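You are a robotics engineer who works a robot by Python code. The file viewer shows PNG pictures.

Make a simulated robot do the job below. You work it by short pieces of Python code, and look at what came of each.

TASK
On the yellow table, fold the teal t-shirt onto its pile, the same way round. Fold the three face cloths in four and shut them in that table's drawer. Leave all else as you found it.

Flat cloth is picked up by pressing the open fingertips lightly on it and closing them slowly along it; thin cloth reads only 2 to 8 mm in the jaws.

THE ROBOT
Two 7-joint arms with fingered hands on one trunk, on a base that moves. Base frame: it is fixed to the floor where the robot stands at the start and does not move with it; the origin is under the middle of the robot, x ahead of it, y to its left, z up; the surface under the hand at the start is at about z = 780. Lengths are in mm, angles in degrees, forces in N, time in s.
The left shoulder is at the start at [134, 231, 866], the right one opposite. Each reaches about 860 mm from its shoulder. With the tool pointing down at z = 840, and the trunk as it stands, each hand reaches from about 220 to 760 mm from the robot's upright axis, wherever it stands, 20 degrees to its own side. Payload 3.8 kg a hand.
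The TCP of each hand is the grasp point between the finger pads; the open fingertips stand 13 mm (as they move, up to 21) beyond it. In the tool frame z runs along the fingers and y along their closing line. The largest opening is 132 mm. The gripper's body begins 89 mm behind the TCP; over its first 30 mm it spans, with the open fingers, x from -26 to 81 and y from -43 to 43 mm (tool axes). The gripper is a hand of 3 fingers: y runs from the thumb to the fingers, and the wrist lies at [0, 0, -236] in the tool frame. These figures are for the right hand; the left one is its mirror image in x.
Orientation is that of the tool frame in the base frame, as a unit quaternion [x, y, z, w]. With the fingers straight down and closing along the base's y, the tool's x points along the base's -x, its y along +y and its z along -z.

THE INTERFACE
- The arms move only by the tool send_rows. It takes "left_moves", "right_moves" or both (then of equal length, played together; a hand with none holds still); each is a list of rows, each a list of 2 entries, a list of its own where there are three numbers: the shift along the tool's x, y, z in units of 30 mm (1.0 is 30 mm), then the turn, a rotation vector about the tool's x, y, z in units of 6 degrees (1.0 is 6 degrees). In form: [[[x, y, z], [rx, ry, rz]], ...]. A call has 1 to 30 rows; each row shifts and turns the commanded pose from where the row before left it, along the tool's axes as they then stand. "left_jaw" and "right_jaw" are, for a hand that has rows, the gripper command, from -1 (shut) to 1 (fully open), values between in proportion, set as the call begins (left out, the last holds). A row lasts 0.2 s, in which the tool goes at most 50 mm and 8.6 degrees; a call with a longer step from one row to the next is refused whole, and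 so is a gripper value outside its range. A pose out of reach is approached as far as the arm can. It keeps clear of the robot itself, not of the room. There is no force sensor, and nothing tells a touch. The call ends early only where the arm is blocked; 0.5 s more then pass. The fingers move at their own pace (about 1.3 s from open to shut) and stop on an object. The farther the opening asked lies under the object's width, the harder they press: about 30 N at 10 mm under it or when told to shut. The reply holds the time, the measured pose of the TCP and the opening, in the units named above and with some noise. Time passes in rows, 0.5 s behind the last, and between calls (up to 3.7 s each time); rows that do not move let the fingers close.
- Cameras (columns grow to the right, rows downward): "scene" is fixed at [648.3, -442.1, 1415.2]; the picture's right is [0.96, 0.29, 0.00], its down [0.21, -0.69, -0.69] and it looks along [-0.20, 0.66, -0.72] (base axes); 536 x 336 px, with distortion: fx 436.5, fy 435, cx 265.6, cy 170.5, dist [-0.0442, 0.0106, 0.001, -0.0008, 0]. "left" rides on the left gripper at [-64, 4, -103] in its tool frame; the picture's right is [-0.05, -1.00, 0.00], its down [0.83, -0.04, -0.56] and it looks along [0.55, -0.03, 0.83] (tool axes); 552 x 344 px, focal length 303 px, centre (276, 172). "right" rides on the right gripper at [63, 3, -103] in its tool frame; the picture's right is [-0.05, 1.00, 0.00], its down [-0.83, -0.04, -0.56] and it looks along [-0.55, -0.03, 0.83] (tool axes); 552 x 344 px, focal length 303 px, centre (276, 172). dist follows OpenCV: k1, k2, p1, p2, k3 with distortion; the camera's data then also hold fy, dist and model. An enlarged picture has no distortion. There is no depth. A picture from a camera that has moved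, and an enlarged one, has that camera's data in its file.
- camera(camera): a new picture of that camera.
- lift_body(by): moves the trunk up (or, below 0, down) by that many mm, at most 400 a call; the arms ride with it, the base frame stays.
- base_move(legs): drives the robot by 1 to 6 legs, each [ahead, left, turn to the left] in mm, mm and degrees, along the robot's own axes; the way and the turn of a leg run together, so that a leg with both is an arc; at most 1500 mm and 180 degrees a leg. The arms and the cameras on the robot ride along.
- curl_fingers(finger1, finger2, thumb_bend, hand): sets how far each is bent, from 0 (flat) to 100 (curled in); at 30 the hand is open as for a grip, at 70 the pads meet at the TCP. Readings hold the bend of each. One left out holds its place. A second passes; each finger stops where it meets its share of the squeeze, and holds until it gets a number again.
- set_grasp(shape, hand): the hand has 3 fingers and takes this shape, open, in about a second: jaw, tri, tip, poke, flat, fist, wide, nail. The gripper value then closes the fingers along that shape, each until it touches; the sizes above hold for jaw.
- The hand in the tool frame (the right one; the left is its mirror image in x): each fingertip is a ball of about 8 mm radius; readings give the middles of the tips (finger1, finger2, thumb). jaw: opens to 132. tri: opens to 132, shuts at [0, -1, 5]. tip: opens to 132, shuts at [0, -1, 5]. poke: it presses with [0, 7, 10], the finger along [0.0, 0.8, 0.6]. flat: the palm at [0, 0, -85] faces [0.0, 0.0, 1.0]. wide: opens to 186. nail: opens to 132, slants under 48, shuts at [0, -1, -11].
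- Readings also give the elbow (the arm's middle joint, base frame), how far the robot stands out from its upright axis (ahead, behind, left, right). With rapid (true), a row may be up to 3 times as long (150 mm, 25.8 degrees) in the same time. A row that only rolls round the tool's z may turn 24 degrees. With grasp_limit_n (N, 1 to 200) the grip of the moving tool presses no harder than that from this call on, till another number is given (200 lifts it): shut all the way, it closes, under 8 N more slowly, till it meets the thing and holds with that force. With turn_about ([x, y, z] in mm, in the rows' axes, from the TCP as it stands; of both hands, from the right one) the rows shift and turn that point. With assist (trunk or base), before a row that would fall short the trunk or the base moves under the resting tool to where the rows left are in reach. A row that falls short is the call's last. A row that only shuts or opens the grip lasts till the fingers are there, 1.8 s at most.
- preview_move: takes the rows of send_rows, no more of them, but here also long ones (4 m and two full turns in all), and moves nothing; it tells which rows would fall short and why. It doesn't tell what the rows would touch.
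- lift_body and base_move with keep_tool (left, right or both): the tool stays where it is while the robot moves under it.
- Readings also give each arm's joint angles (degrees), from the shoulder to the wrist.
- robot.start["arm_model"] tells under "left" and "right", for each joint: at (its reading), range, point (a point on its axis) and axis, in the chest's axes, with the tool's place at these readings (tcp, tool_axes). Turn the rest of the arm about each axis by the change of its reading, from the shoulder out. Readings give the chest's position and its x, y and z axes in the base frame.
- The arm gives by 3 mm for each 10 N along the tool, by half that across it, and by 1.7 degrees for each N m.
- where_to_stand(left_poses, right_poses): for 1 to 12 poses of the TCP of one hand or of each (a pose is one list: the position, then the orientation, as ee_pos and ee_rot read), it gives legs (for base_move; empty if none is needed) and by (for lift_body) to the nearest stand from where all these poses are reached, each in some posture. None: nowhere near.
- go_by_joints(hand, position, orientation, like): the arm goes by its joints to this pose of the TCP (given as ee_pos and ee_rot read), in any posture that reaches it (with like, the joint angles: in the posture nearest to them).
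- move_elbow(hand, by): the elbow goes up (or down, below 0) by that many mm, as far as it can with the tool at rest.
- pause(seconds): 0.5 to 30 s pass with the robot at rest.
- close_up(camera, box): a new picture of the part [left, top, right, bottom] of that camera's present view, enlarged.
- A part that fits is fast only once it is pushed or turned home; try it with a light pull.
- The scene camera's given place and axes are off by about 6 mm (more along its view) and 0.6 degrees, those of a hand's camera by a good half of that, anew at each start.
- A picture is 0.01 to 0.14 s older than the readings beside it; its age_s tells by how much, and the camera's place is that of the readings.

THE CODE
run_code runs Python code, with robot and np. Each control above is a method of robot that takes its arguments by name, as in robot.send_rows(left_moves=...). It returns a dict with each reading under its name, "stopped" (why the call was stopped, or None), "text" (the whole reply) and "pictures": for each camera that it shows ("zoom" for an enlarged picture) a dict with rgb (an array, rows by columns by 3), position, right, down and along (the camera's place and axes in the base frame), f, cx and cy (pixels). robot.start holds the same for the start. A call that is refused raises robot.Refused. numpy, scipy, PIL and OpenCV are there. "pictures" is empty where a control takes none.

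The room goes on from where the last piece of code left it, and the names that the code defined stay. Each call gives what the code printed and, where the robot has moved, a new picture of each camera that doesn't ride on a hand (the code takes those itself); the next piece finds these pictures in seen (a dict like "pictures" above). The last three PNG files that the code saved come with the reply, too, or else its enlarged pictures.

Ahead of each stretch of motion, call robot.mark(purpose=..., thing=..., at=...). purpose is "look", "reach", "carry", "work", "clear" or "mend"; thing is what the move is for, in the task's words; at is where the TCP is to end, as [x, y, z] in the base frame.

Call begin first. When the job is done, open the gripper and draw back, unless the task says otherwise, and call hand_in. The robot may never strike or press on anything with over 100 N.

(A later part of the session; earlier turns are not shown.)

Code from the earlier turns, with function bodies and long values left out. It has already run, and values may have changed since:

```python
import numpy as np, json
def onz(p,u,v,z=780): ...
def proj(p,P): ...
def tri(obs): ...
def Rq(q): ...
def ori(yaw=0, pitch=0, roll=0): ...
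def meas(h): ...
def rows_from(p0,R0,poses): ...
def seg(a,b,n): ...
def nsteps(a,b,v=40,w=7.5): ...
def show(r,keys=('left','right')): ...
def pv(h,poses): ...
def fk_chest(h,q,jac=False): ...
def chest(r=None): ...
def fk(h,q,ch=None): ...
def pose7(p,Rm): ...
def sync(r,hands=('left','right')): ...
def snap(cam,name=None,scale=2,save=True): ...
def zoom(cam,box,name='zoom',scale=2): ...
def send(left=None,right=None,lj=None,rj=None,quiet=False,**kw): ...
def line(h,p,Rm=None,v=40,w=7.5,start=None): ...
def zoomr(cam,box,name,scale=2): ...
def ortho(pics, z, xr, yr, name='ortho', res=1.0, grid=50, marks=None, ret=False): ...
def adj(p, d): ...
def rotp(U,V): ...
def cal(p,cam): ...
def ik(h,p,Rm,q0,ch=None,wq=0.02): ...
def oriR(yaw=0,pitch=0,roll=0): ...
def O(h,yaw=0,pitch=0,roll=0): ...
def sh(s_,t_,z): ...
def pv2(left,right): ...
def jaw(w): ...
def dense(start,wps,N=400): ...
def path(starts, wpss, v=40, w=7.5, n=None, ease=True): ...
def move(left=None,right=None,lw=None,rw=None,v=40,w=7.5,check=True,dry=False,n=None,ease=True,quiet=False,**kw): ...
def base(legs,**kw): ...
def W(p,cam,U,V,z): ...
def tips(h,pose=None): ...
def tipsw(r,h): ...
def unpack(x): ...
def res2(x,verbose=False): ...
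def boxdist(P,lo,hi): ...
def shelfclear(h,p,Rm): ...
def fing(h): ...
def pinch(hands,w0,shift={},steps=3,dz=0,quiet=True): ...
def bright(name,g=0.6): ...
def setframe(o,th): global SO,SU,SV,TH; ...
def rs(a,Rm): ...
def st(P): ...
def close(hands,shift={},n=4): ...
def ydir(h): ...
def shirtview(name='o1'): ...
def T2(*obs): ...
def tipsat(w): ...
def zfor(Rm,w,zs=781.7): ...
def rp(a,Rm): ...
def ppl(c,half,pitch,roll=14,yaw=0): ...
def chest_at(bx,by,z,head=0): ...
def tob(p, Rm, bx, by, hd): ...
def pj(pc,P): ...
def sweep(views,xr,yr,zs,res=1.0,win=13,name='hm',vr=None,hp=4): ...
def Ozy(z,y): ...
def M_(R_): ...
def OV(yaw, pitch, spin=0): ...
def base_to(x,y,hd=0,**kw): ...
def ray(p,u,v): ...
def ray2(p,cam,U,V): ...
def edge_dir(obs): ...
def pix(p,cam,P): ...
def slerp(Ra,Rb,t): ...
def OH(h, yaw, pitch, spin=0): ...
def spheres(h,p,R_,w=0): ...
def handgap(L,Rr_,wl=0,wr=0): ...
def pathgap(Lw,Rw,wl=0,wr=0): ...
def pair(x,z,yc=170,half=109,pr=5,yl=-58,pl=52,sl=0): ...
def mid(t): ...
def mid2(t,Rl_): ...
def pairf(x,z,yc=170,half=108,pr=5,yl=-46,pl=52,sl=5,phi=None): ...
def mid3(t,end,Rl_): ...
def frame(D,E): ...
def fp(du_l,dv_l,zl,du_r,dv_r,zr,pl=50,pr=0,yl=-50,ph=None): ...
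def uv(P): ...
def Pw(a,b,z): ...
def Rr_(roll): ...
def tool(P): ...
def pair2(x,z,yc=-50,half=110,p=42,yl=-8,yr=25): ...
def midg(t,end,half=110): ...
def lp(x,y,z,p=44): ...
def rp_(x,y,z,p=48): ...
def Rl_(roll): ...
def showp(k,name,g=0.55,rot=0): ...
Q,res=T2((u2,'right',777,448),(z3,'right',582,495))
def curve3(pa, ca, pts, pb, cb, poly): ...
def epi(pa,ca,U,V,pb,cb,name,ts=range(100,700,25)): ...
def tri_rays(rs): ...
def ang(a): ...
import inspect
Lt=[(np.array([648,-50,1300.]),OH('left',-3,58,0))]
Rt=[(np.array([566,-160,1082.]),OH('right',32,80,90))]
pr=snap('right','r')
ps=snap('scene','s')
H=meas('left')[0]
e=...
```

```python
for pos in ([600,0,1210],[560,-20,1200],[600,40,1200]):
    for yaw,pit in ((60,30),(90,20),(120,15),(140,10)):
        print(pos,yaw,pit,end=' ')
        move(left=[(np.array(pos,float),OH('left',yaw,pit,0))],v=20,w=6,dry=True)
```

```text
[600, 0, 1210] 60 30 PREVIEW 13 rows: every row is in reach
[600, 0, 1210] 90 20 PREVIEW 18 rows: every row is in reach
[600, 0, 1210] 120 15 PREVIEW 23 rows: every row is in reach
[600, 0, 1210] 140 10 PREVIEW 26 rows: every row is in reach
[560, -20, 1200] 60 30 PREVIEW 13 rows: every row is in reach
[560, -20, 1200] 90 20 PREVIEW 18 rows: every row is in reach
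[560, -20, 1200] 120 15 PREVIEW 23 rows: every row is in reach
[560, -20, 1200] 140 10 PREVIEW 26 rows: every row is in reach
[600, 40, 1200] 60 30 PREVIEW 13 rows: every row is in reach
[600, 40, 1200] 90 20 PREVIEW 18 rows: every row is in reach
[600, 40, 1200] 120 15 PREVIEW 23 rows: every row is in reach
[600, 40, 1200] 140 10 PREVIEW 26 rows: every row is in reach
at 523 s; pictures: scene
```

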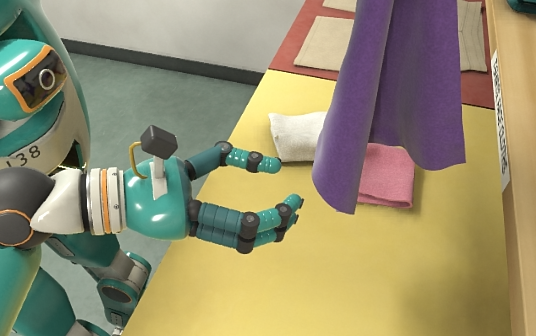

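```python
robot.mark(purpose='reach',thing='purple face cloth corner',at=[570,0,1010])
Lt=[(np.array([598,60,1222.]),OH('left',120,22,0))]
Rt=[(np.array([508,-88,1015.]),OH('right',42,80,90))]
r=move(left=Lt,right=Rt,v=20,w=5.5)
robot.pause(seconds=1.5)
pr=snap('right','r'); ps=snap('scene','s'); pl=snap('left','l')
```

```text
t 528.2 stopped None base [78.8, -109.3, 0.1] chest [64.3, -112.0, 1181.6] trunk [-479.0, 2.0]
  left [ 596.6   60.5 1222.8] z [-0.18, 0.32, -0.93] y [-0.47, 0.8, 0.37] w 0.0 err [-1.4  0.5  0.8] 0.4 J [131.6, 31.6, -115.0, 41.7, -53.5, 115.6, -33.5] elb [376.9, 113.2, 1384.0]
  right [ 508.   -87.9 1014.9] z [0.73, 0.66, -0.17] y [0.67, -0.74, 0.0] w 46.8 err [ 0.   0.1 -0.1] 0.3 J [16.5, 12.1, -27.5, 134.3, -164.2, 54.0, -87.0] elb [165.1, -403.2, 868.1]
at 531 s; pictures: scene, r.png, s.png, l.png
```

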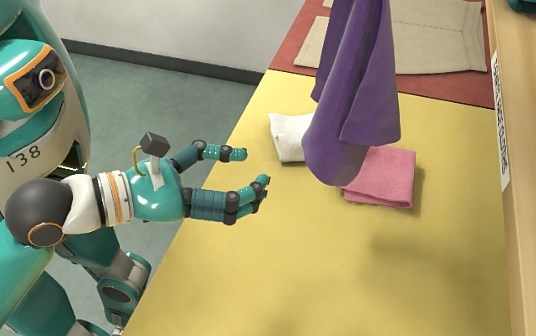

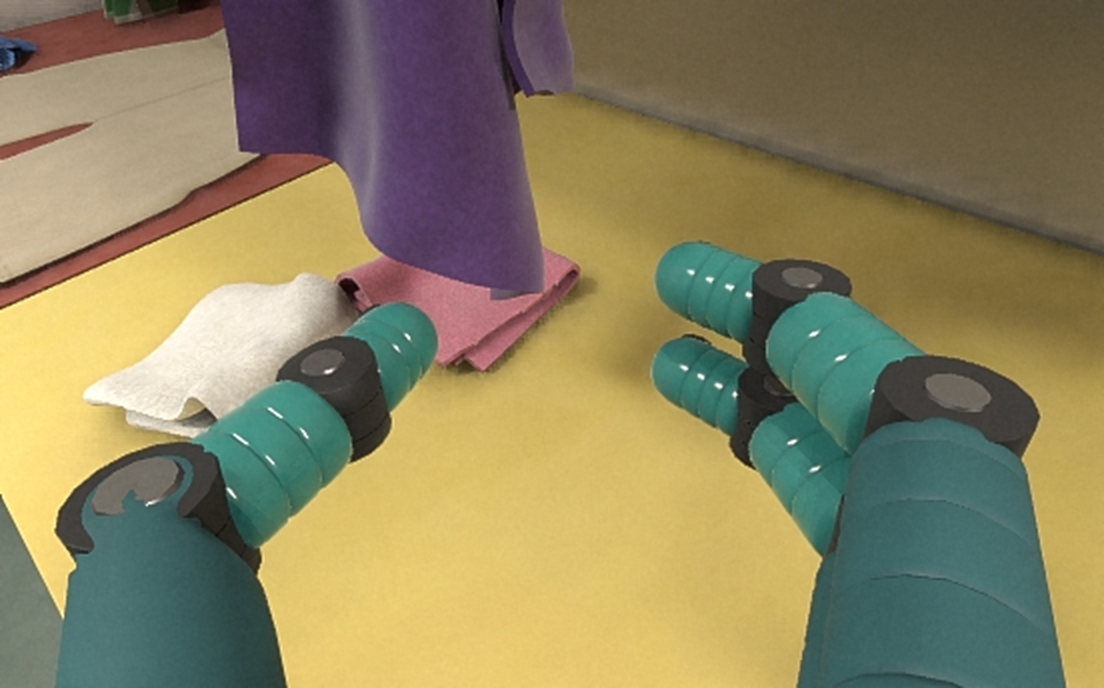

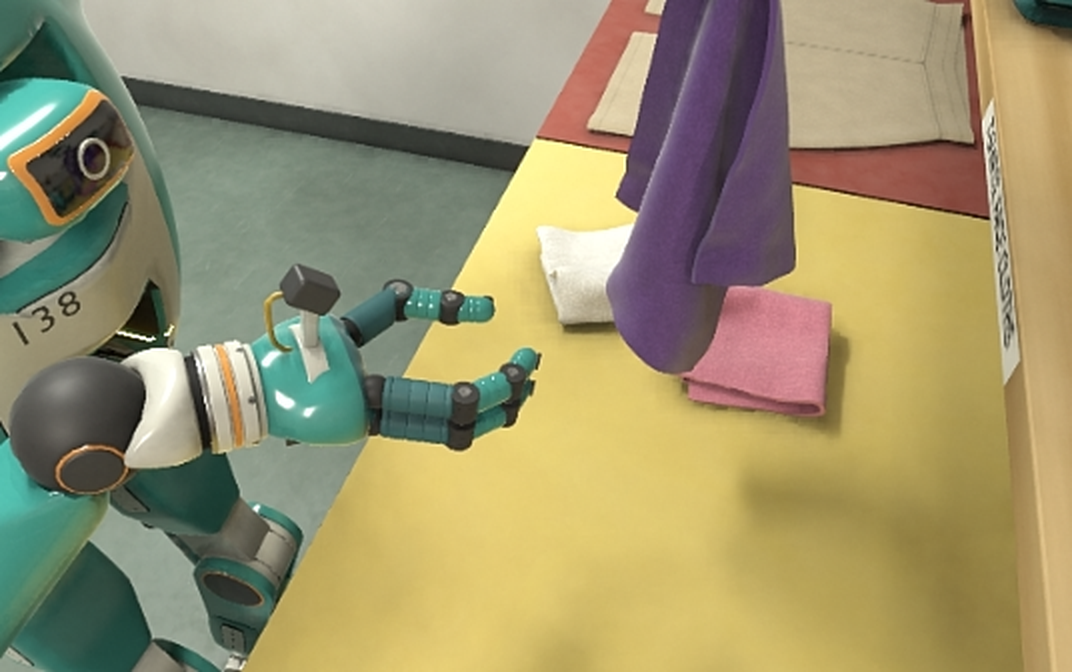

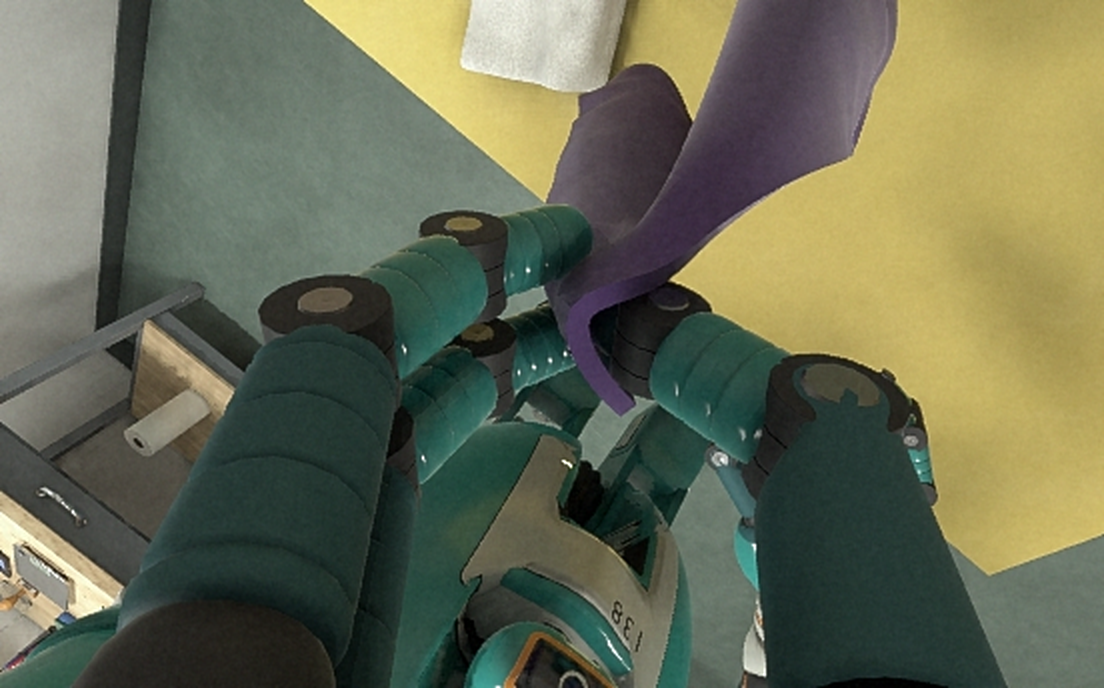

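```python
pr=snap('right','r'); ps=snap('scene','s'); 
zr=zoom('right',[190,0,350,100],'zr'); zs=zoom('scene',[290,70,450,170],'zs')
pr=snap('right','r')
```

```text
at 531 s; pictures: zr.png, zs.png, r.png
```

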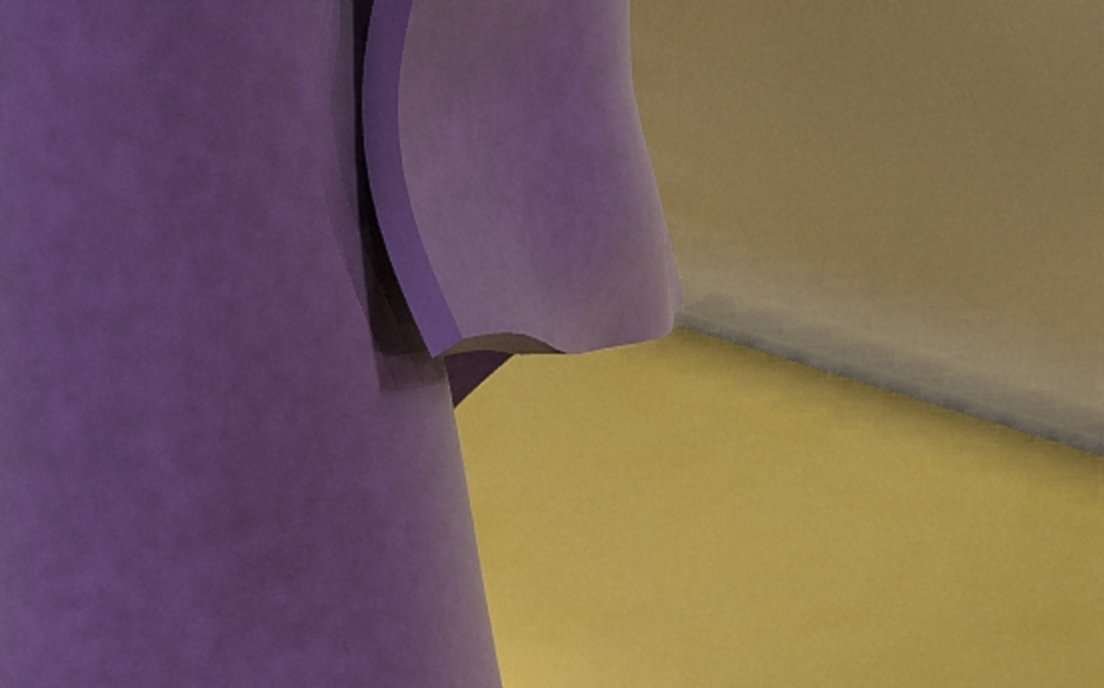

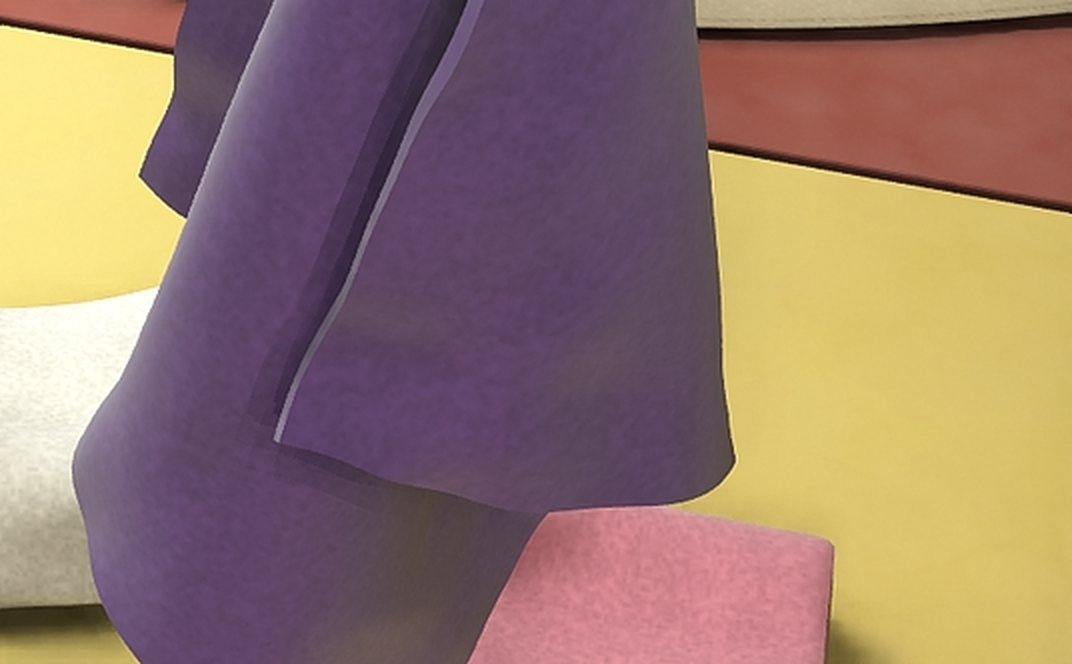

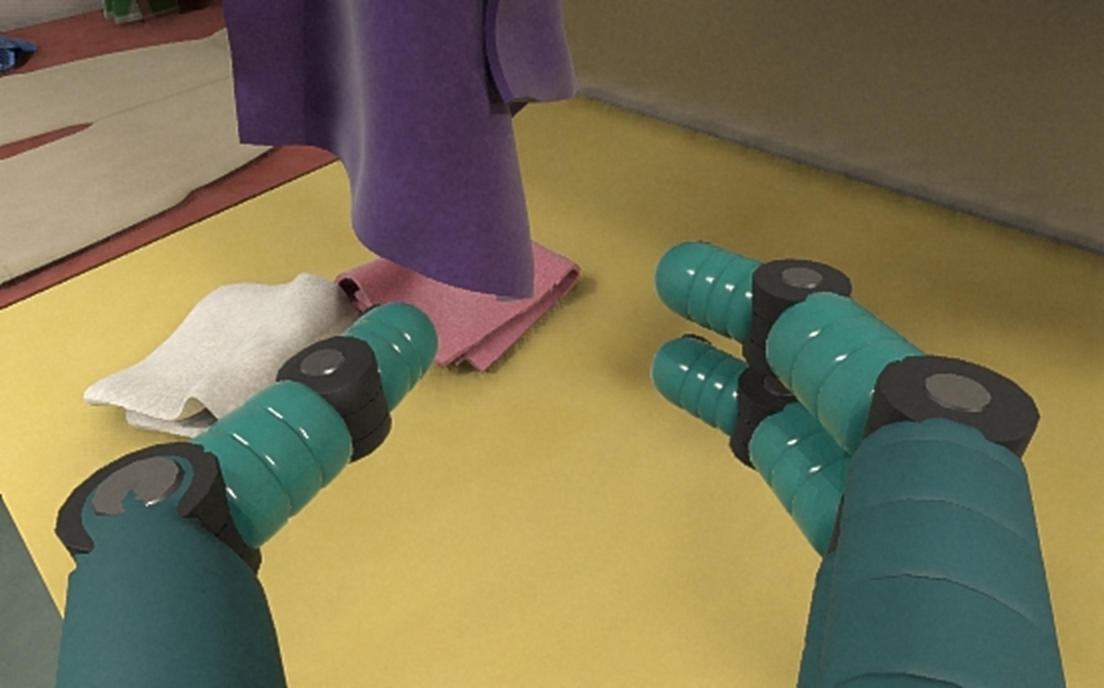

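```python
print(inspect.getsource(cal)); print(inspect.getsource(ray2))
H=meas('left')[0]
def zp(box,U,V,W_=1104,H_=688): return (2*(box[0]+U/W_*(box[2]-box[0])),2*(box[1]+V/H_*(box[3]-box[1])))
br=[190,0,350,100]; bs=[290,70,450,170]
def zs_(U,V): return zp(bs,U,V,1072,664)
Q,e=T2((zr,'zoom',444,346),(zs,'zoom',278,440)); print(Q,e,np.linalg.norm(Q-H))
print('lower edge',curve3(zr,'zoom',[(480,337),(520,335),(560,350),(620,345),(670,330),(682,305)],zs,'zoom',[(278,440),(340,458),(400,485),(460,495),(520,511),(600,507),(680,501),(720,485),(735,460)]))
print('side edge',curve3(zr,'zoom',[(420,290),(395,220),(382,140),(381,70),(390,5)],zs,'zoom',[(278,440),(292,390),(340,300),(370,220),(405,145),(440,80),(470,5)]))
print('body lower',curve3(pr,'right',[(530,296),(490,291),(450,279),(410,266),(380,252),(357,235)],ps,'scene',[(705,350),(690,369),(668,373),(645,364),(625,342),(612,315),(607,290)]))
print('Q2',T2((pr,'right',240,143),(zs,'zoom',139,176)))
```

```text
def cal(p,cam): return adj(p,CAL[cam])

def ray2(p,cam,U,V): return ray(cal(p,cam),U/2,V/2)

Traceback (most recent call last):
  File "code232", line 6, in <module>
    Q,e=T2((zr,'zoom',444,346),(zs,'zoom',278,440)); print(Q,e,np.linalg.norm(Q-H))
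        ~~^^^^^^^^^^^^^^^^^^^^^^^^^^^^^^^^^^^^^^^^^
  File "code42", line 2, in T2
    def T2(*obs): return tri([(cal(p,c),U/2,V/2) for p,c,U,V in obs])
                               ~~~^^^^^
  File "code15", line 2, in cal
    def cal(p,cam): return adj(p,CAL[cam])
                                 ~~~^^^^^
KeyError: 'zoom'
at 531 s; pictures: none, as the robot has not moved
```

```python
Q,e=T2((zr,'right',444,346),(zs,'scene',278,440)); print(Q,e,np.linalg.norm(Q-H))
print('lower edge',curve3(zr,'right',[(480,337),(520,335),(560,350),(620,345),(670,330),(682,305)],zs,'scene',[(278,440),(340,458),(400,485),(460,495),(520,511),(600,507),(680,501),(720,485),(735,460)]))
print('side edge',curve3(zr,'right',[(420,290),(395,220),(382,140),(381,70),(390,5)],zs,'scene',[(278,440),(292,390),(340,300),(370,220),(405,145),(440,80),(470,5)]))
print('body lower',curve3(pr,'right',[(530,296),(490,291),(450,279),(410,266),(380,252),(357,235)],ps,'scene',[(705,350),(690,369),(668,373),(645,364),(625,342),(612,315),(607,290)]))
print('Q2',T2((pr,'right',240,143),(zs,'scene',139,176)))
print(T2((pr,'right',*zp(br,444,346)),(ps,'scene',*zs_(278,440))))
```

```text
[ 596.3    8.1 1013.4] [0.44775359150633726, 0.44775359150650385] 215.82647613895378
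lower edge [array([ 599.8,    6.4, 1014. ]), array([ 608.4,    8.7, 1011. ]), array([693.4,  81.6, 965.3]), array([635. ,  17.2, 999.4]), array([656.9,  27.4, 992.1]), array([674.7,  39.9, 987.2])]
side edge [array([ 596.9,   12.1, 1018.7]), array([ 598.2,   16.3, 1024.7]), array([ 600.4,   19.2, 1031.5]), array([ 602.2,   20.3, 1037.7]), array([ 603.7,   19.6, 1043.6])]
body lower [array([622.2,  32.2, 893. ]), array([632.1,  77.2, 868.3]), array([563.2,  20. , 945.7]), array([555.2,  35.7, 950.2]), array([550.9,  46.6, 952.5]), array([548.9,  50.7, 956. ])]
Q2 (array([540.8, 126. , 985.5]), [0.7065624119978474, 0.7065624119979722])
(array([ 596.3,    8. , 1013.3]), [0.6398394401282745, 0.6398394401282846])
at 531 s; pictures: none, as the robot has not moved
```

```python
robot.mark(purpose='reach',thing='purple face cloth corner',at=[615,11,1027])
Rg=OH('right',40,81,90)
move(right=[(np.array([555,-28,1027.]),Rg),(np.array([615,11,1027.]),Rg)],v=18,dry=True)
r=move(right=[(np.array([550,-32,1026.]),Rg),(np.array([578,-6,1028.]),Rg)],v=18,rw=38)
pr=snap('right','r'); ps=snap('scene','s'); zs=zoom('scene',[250,80,430,192],'zs')
```

```text
PREVIEW 10 rows: right hand would fall short: row 3, 4, 5, 6, 7, 8, 9 (row 3: the arm would meet the robot's body; short by 8.0 mm and 0.0 degrees; another posture of the arm reaches the last pose; with assist the robot looks for a place from which the rows are in reach)
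PREVIEW 8 rows: right hand would fall short: row 3, 4, 5, 6, 7, 8 (row 3: the arm would meet the robot's body; short by 7.0 mm and 0.0 degrees; another posture of the arm reaches the last pose; with assist the robot looks for a place from which the rows are in reach)
Traceback (most recent call last):
  File "code234", line 4, in <module>
    r=move(right=[(np.array([550,-32,1026.]),Rg),(np.array([578,-6,1028.]),Rg)],v=18,rw=38)
  File "code18", line 33, in move
    raise RuntimeError('not moved')
RuntimeError: not moved
at 531 s; pictures: scene
```

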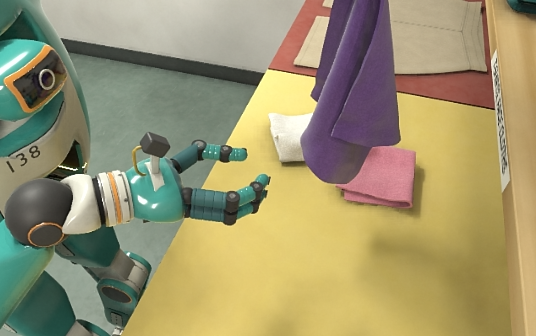

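```python
for yaw,pit in ((44,80),(48,80),(52,80),(44,70),(48,70),(40,65),(56,76)):
    Rg=OH('right',yaw,pit,90); print(yaw,pit,end=' ')
    move(right=[(np.array([562,-36,1027.]),Rg),(np.array([615,11,1027.]),Rg)],v=18,dry=True)
```

```text
44 80 PREVIEW 10 rows: every row is in reach
48 80 PREVIEW 10 rows: every row is in reach
52 80 PREVIEW 10 rows: every row is in reach
44 70 PREVIEW 10 rows: every row is in reach
48 70 PREVIEW 10 rows: every row is in reach
40 65 PREVIEW 10 rows: right hand would fall short: row 3, 4, 5, 6, 7, 8, 9, 10 (row 3: joint 5 at its end (1 is at the shoulder); short by 16.0 mm and 3.0 degrees; another posture of the arm reaches the last pose; with assist the robot looks for a place from which the rows are in reach)
56 76 PREVIEW 10 rows: every row is in reach
at 531 s; pictures: scene
```

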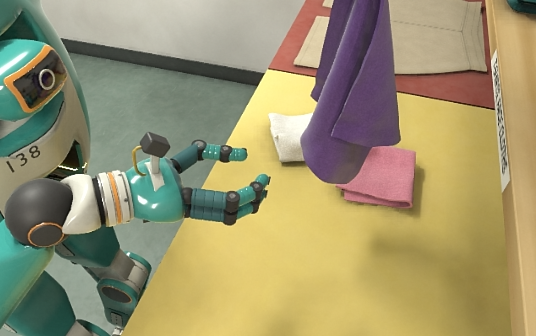

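```python
Rg=OH('right',45,80,90)
r=move(right=[(np.array([554,-38,1026.]),Rg),(np.array([580,-9,1028.]),Rg)],v=18,rw=38)
pr=snap('right','r'); ps=snap('scene','s'); zs=zoom('scene',[250,80,430,192],'zs')
```

```text
t 533.0 stopped None base [78.8, -109.3, 0.1] chest [64.4, -112.1, 1181.5] trunk [-479.0, 2.0]
  right [ 580.    -8.9 1028.6] z [0.7, 0.7, -0.17] y [0.71, -0.71, 0.0] w 38.2 err [0.  0.1 0.6] 0.3 J [32.3, 4.7, -28.4, 114.8, -163.6, 50.9, -86.6] elb [247.0, -348.0, 895.0]
at 534 s; pictures: scene, r.png, s.png, zs.png
```

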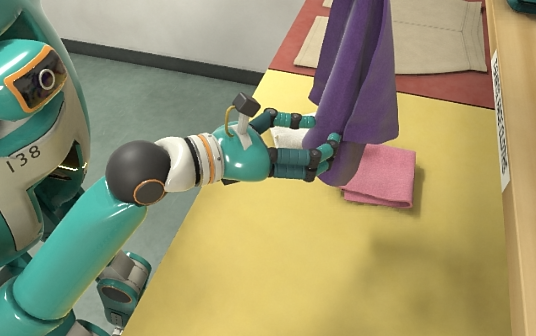

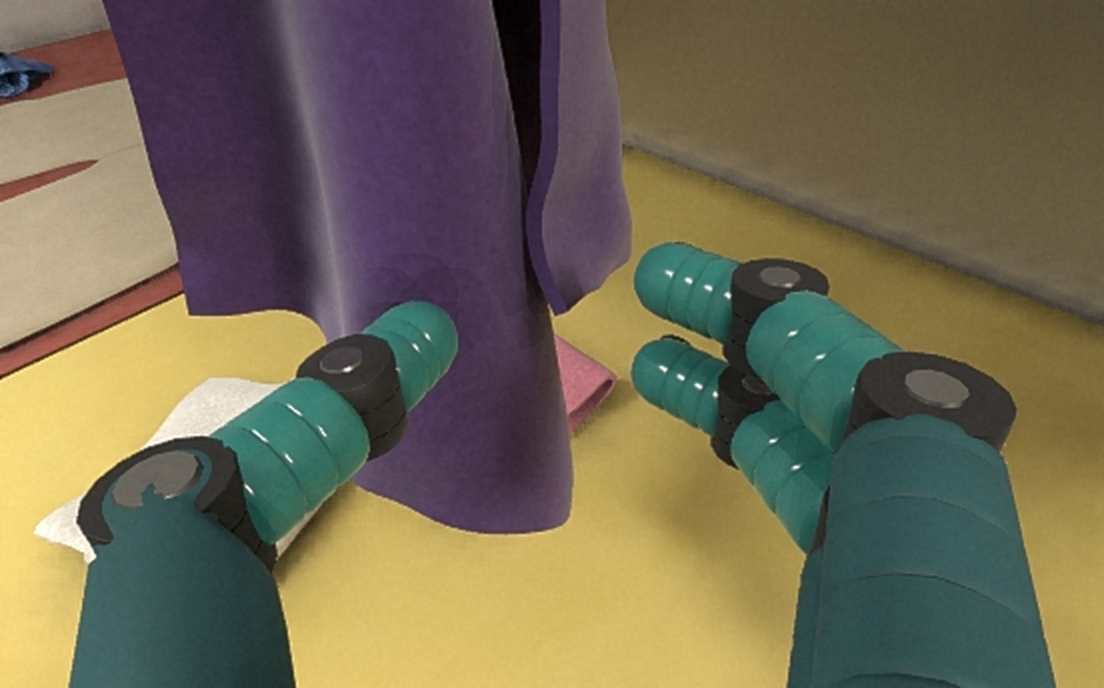

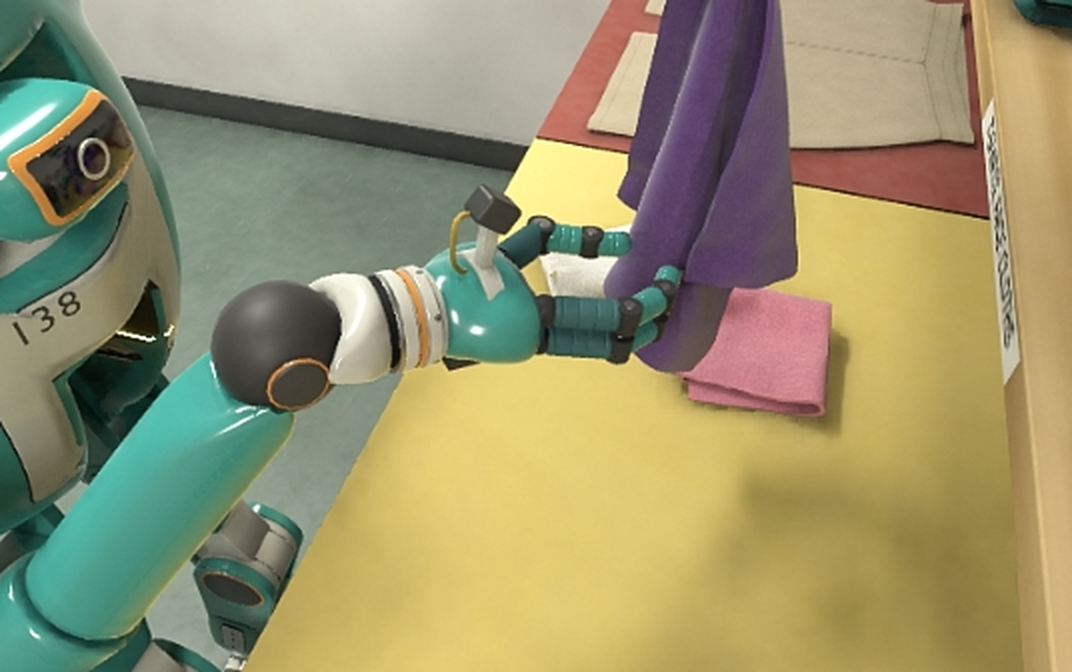

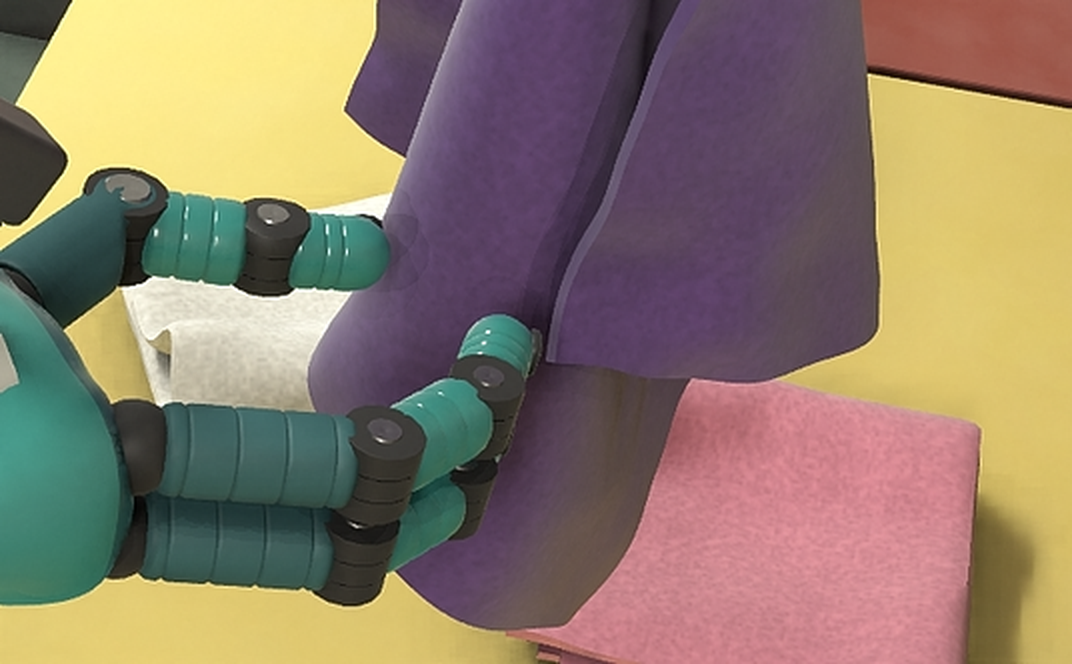

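```python
Q,e=T2((pr,'right',558,310),(zs,'scene',550,360)); print(Q,e)
print('side edge',curve3(pr,'right',[(541,265),(533,220),(540,180),(547,140),(548,70)],zs,'scene',[(550,360),(558,305),(580,250),(605,195),(630,125),(655,60),(682,0)]))
print('thumb tip',T2((pr,'right',420,338),(zs,'scene',360,250)), 'f1',T2((pr,'right',672,277),(zs,'scene',500,345)))
print(fing('right'))
```

```text
[612.2  19.8 998.5] [0.023429474543441218, 0.02342947454349849]
side edge [array([ 611.7,   25.4, 1012.5]), array([ 614. ,   30. , 1024.5]), array([ 616.1,   28.3, 1036.3]), array([ 618. ,   26.8, 1047.2]), array([ 620.2,   27.6, 1063.6])]
thumb tip (array([ 564.1,   16.5, 1023.1]), [0.5500119813907565, 0.5500119813905396]) f1 (array([ 603.6,  -23. , 1037.5]), [0.6735492639070564, 0.6735492639069928])
([[11.8, 27.9, 4.6], [-12.7, 26.5, 5.1], [0.4, -28.3, 3.9]], [59.0, 59.0, 58.0])
at 534 s; pictures: none, as the robot has not moved
```

```python
pr=snap('right','r'); zs=zoom('scene',[250,80,430,192],'zs')
```

```text
at 534 s; pictures: r.png, zs.png
```

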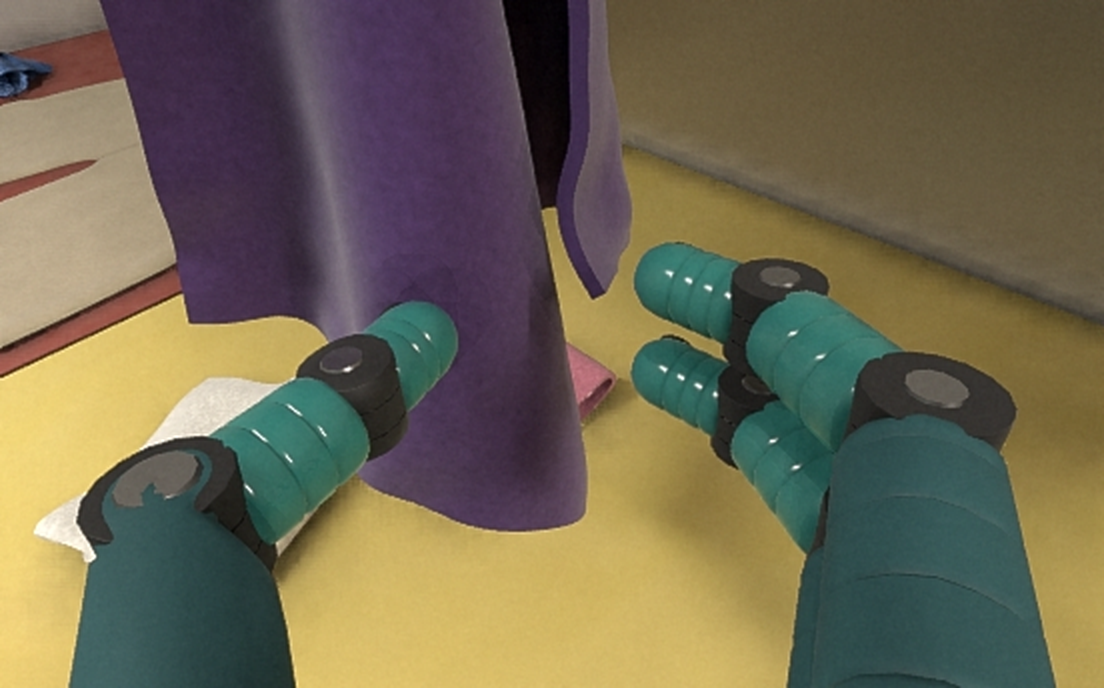

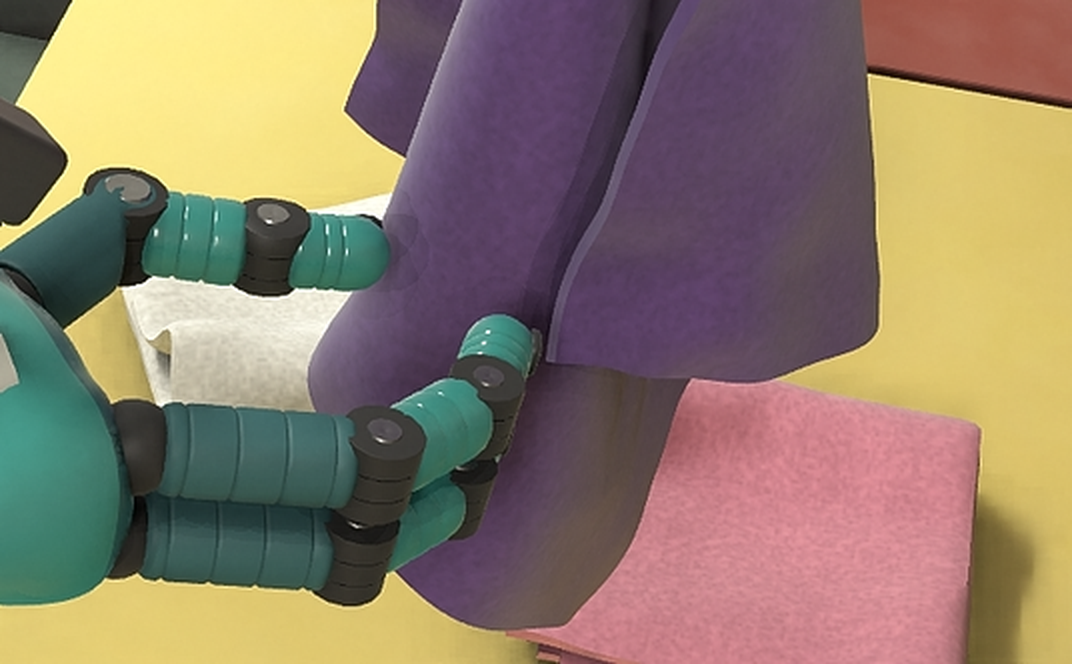

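```python
print(pr.get('age_s'), zs.get('age_s'), pr.keys())
Q,e=T2((pr,'right',597,296),(zs,'scene',550,360)); print(Q,e)
zr=zoom('right',[190,60,410,198],'zr'); print(zr.get('age_s'))
```

```text
0.097 0.101 dict_keys(['position', 'right', 'down', 'along', 'f', 'cx', 'cy', 'age_s', 'rgb'])
[ 613.     5.3 1011. ] [0.33588451820389403, 0.3358845182037808]
0.097
at 534 s; pictures: zr.png
```

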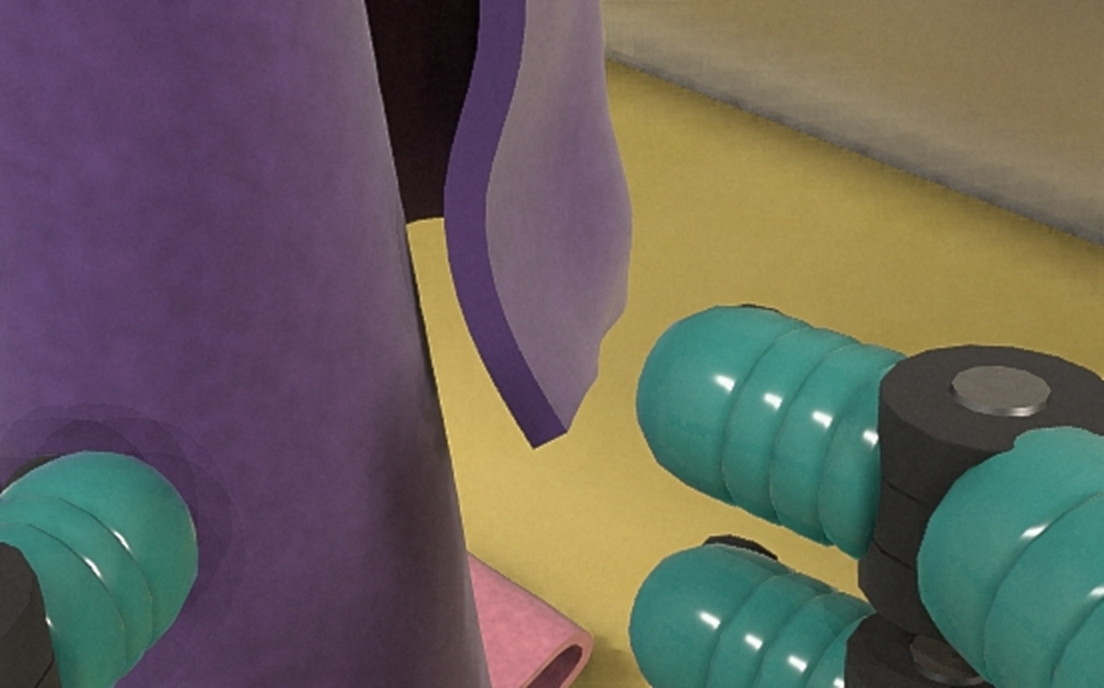

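```python
r=move(right=[(np.array([606,2,1026.]),Rg),(np.array([625,15,1025.]),Rg)],v=11)
pr=snap('right','r'); zs=zoom('scene',[250,80,430,192],'zs')
```

```text
t 535.2 stopped None base [78.8, -109.3, 0.1] chest [64.3, -112.0, 1181.5] trunk [-479.0, 2.0]
  right [ 624.7   15.1 1025.1] z [0.7, 0.7, -0.17] y [0.71, -0.71, 0.0] w 38.2 err [-0.3  0.1  0.1] 0.2 J [38.7, 2.4, -26.9, 103.1, -161.6, 46.0, -88.3] elb [275.8, -329.0, 913.0]
at 536 s; pictures: scene, r.png, zs.png
```

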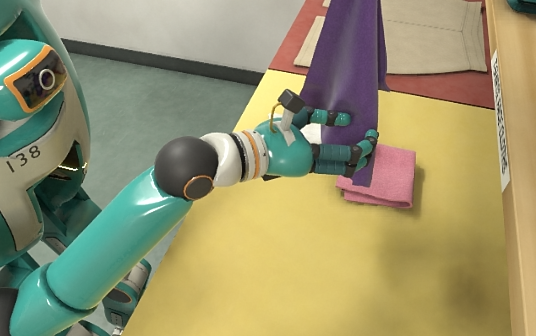

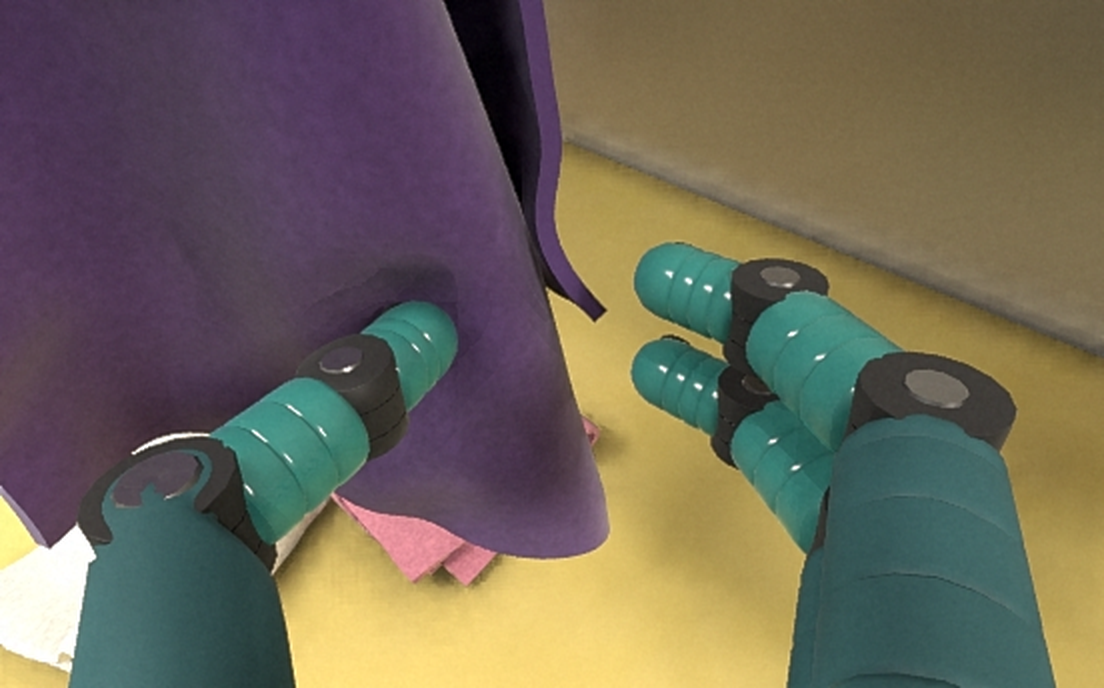

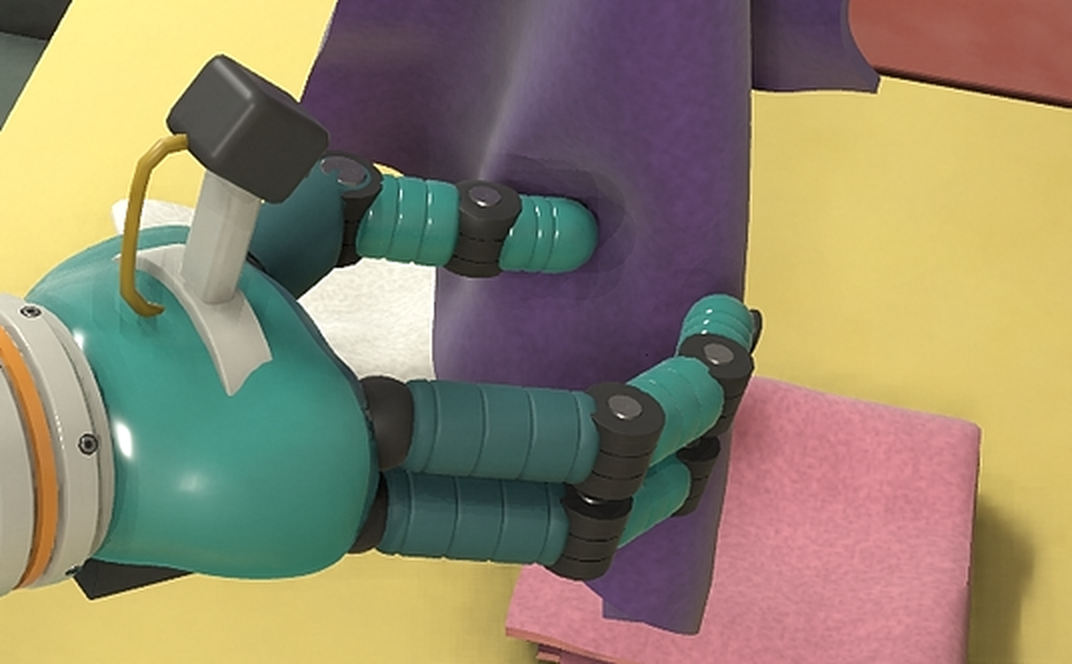

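```python
robot.pause(seconds=1.5)
pr=snap('right','r'); zs=zoom('scene',[270,30,470,154],'zs'); pl=snap('left','l')
```

```text
at 542 s; pictures: scene, r.png, zs.png, l.png
```

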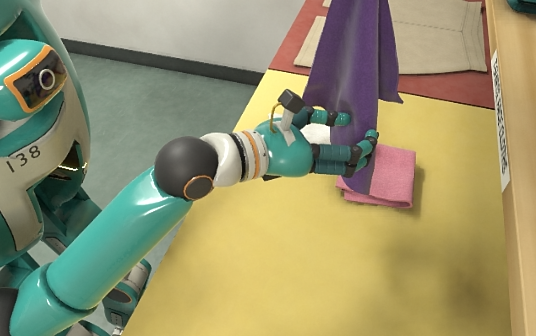

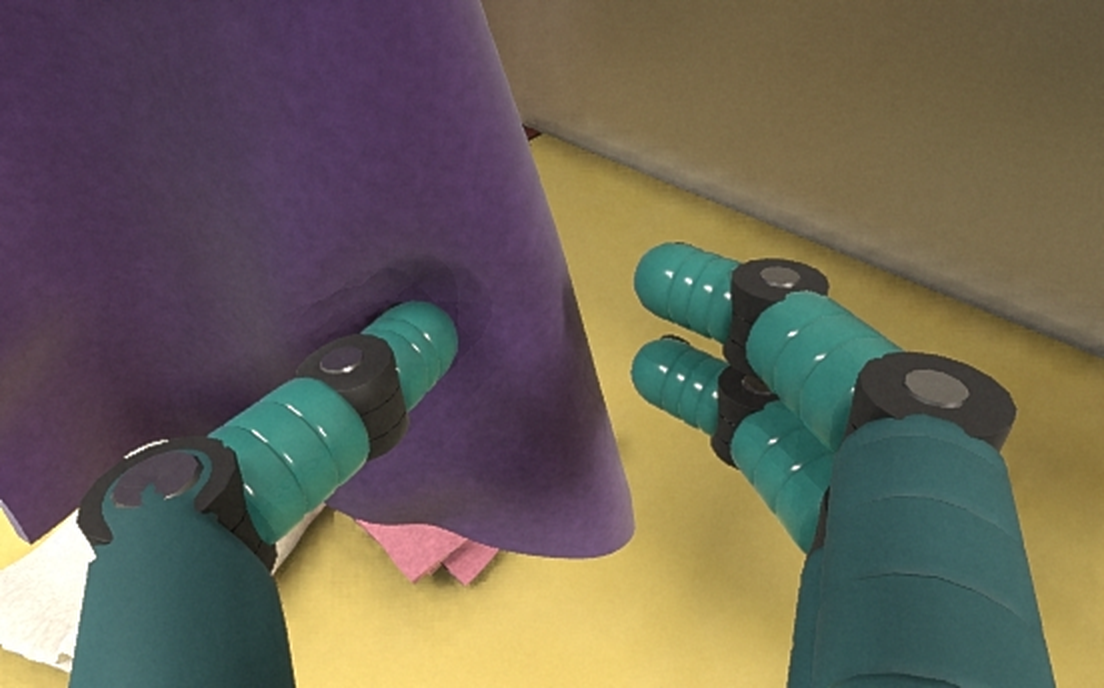

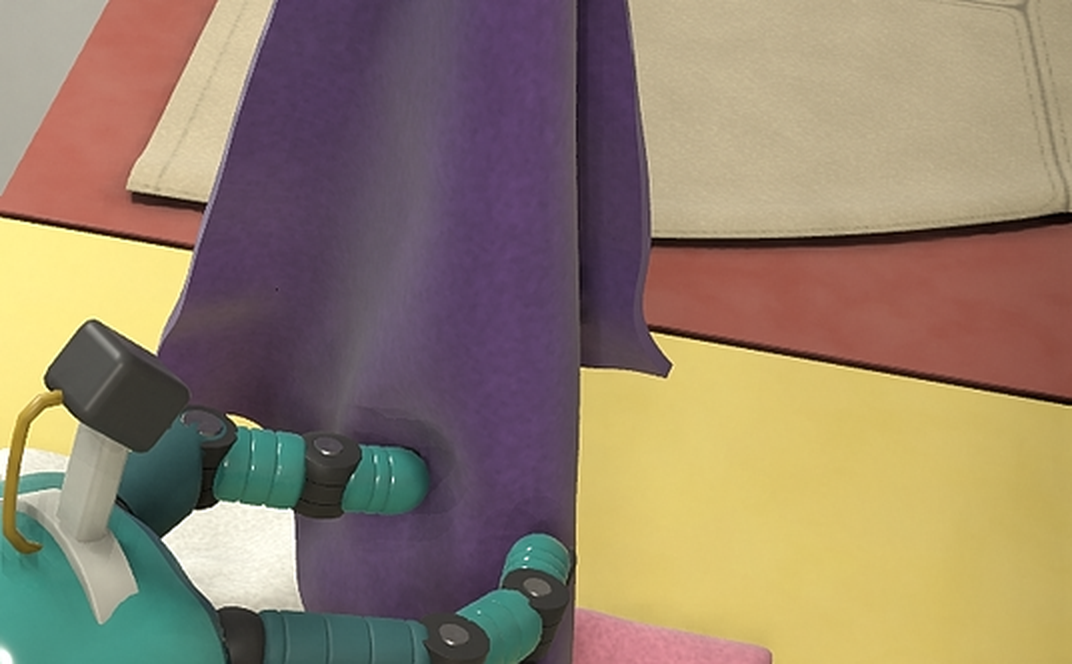

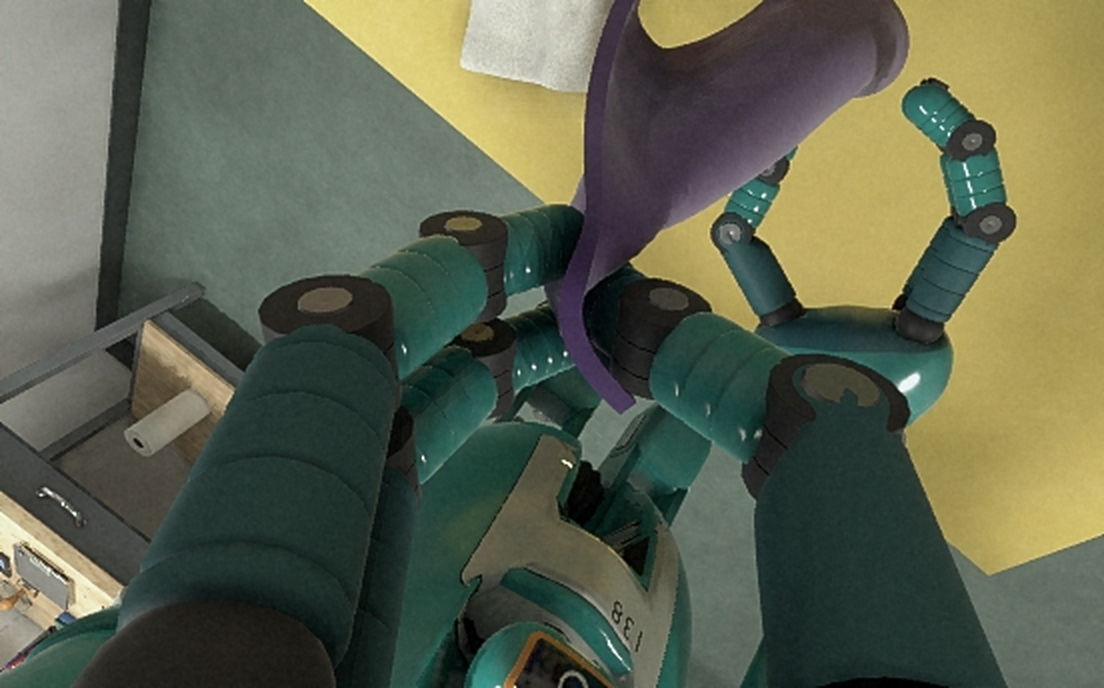

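```python
o,d=ray2(zs,'scene',668,376)
for t in np.arange(600,760,15):
    P=o+d*t; print(np.round(P),round(np.linalg.norm(P-H)),pix(pr,'right',P),pix(pl,'left',P))
o,d=ray2(pr,'right',25,540)
for t in np.arange(120,260,15):
    P=o+d*t; print('Q2',np.round(P),round(np.linalg.norm(P-H)))
```

```text
[ 670.   41. 1068.] 173 [595.  42.] [895.  -5.]
[ 671.   53. 1059.] 180 [559.  69.] [869. -32.]
[ 671.   65. 1050.] 188 [529.  93.] [844. -57.]
[ 672.   78. 1042.] 197 [503. 113.] [821. -80.]
[ 673.   90. 1033.] 207 [481. 130.] [ 798. -103.]
[ 673.  102. 1024.] 217 [461. 145.] [ 777. -124.]
[ 674.  114. 1015.] 228 [444. 158.] [ 757. -144.]
[ 675.  126. 1007.] 239 [429. 170.] [ 738. -163.]
[675. 139. 998.] 251 [416. 180.] [ 719. -182.]
[676. 151. 989.] 263 [403. 190.] [ 702. -199.]
[677. 163. 980.] 275 [392. 198.] [ 685. -216.]
Q2 [ 536.   33. 1034.] 200
Q2 [ 533.   44. 1025.] 209
Q2 [ 530.   55. 1015.] 218
Q2 [ 527.   66. 1005.] 229
Q2 [524.  78. 995.] 239
Q2 [521.  89. 986.] 250
Q2 [519. 100. 976.] 262
Q2 [516. 111. 966.] 274
Q2 [513. 122. 956.] 286
Q2 [510. 133. 947.] 298
at 542 s; pictures: none, as the robot has not moved
```

```python
robot.mark(purpose='mend',thing='purple face cloth corner',at=[555,-160,1025])
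Lt=[(np.array([598,60,1222.]),OH('left',100,21,0)),(np.array([603,40,1225.]),OH('left',55,20,0)),(np.array([606,20,1228.]),OH('left',5,20,0))]
Rt=[(np.array([600,-25,1025.]),Rg),(np.array([565,-115,1025.]),Rg),(np.array([548,-160,1025.]),Rg)]
r=move(left=Lt,right=Rt,v=16,w=4.5,rw=45)
robot.pause(seconds=2)
pr=snap('right','r'); ps=snap('scene','s'); pl=snap('left','l')
```

```text
t 548.1 stopped None base [78.8, -109.3, 0.1] chest [64.0, -112.1, 1181.8] trunk [-479.0, 2.0]
  left [ 604.4   20.5 1228.4] z [0.34, 0.03, -0.94] y [0.94, 0.09, 0.34] w 0.0 err [-1.6  0.5  0.4] 0.2 J [133.5, 56.1, -97.0, 85.5, -69.1, 83.7, -120.9] elb [330.1, 238.0, 1410.2]
  right [ 547.9 -160.1 1025.2] z [0.7, 0.7, -0.17] y [0.71, -0.71, 0.01] w 45.6 err [-0.1 -0.1  0.2] 0.3 J [20.4, 27.4, -16.7, 130.2, -140.9, 47.7, -90.7] elb [193.0, -485.6, 902.0]
at 551 s; pictures: scene, r.png, s.png, l.png
```

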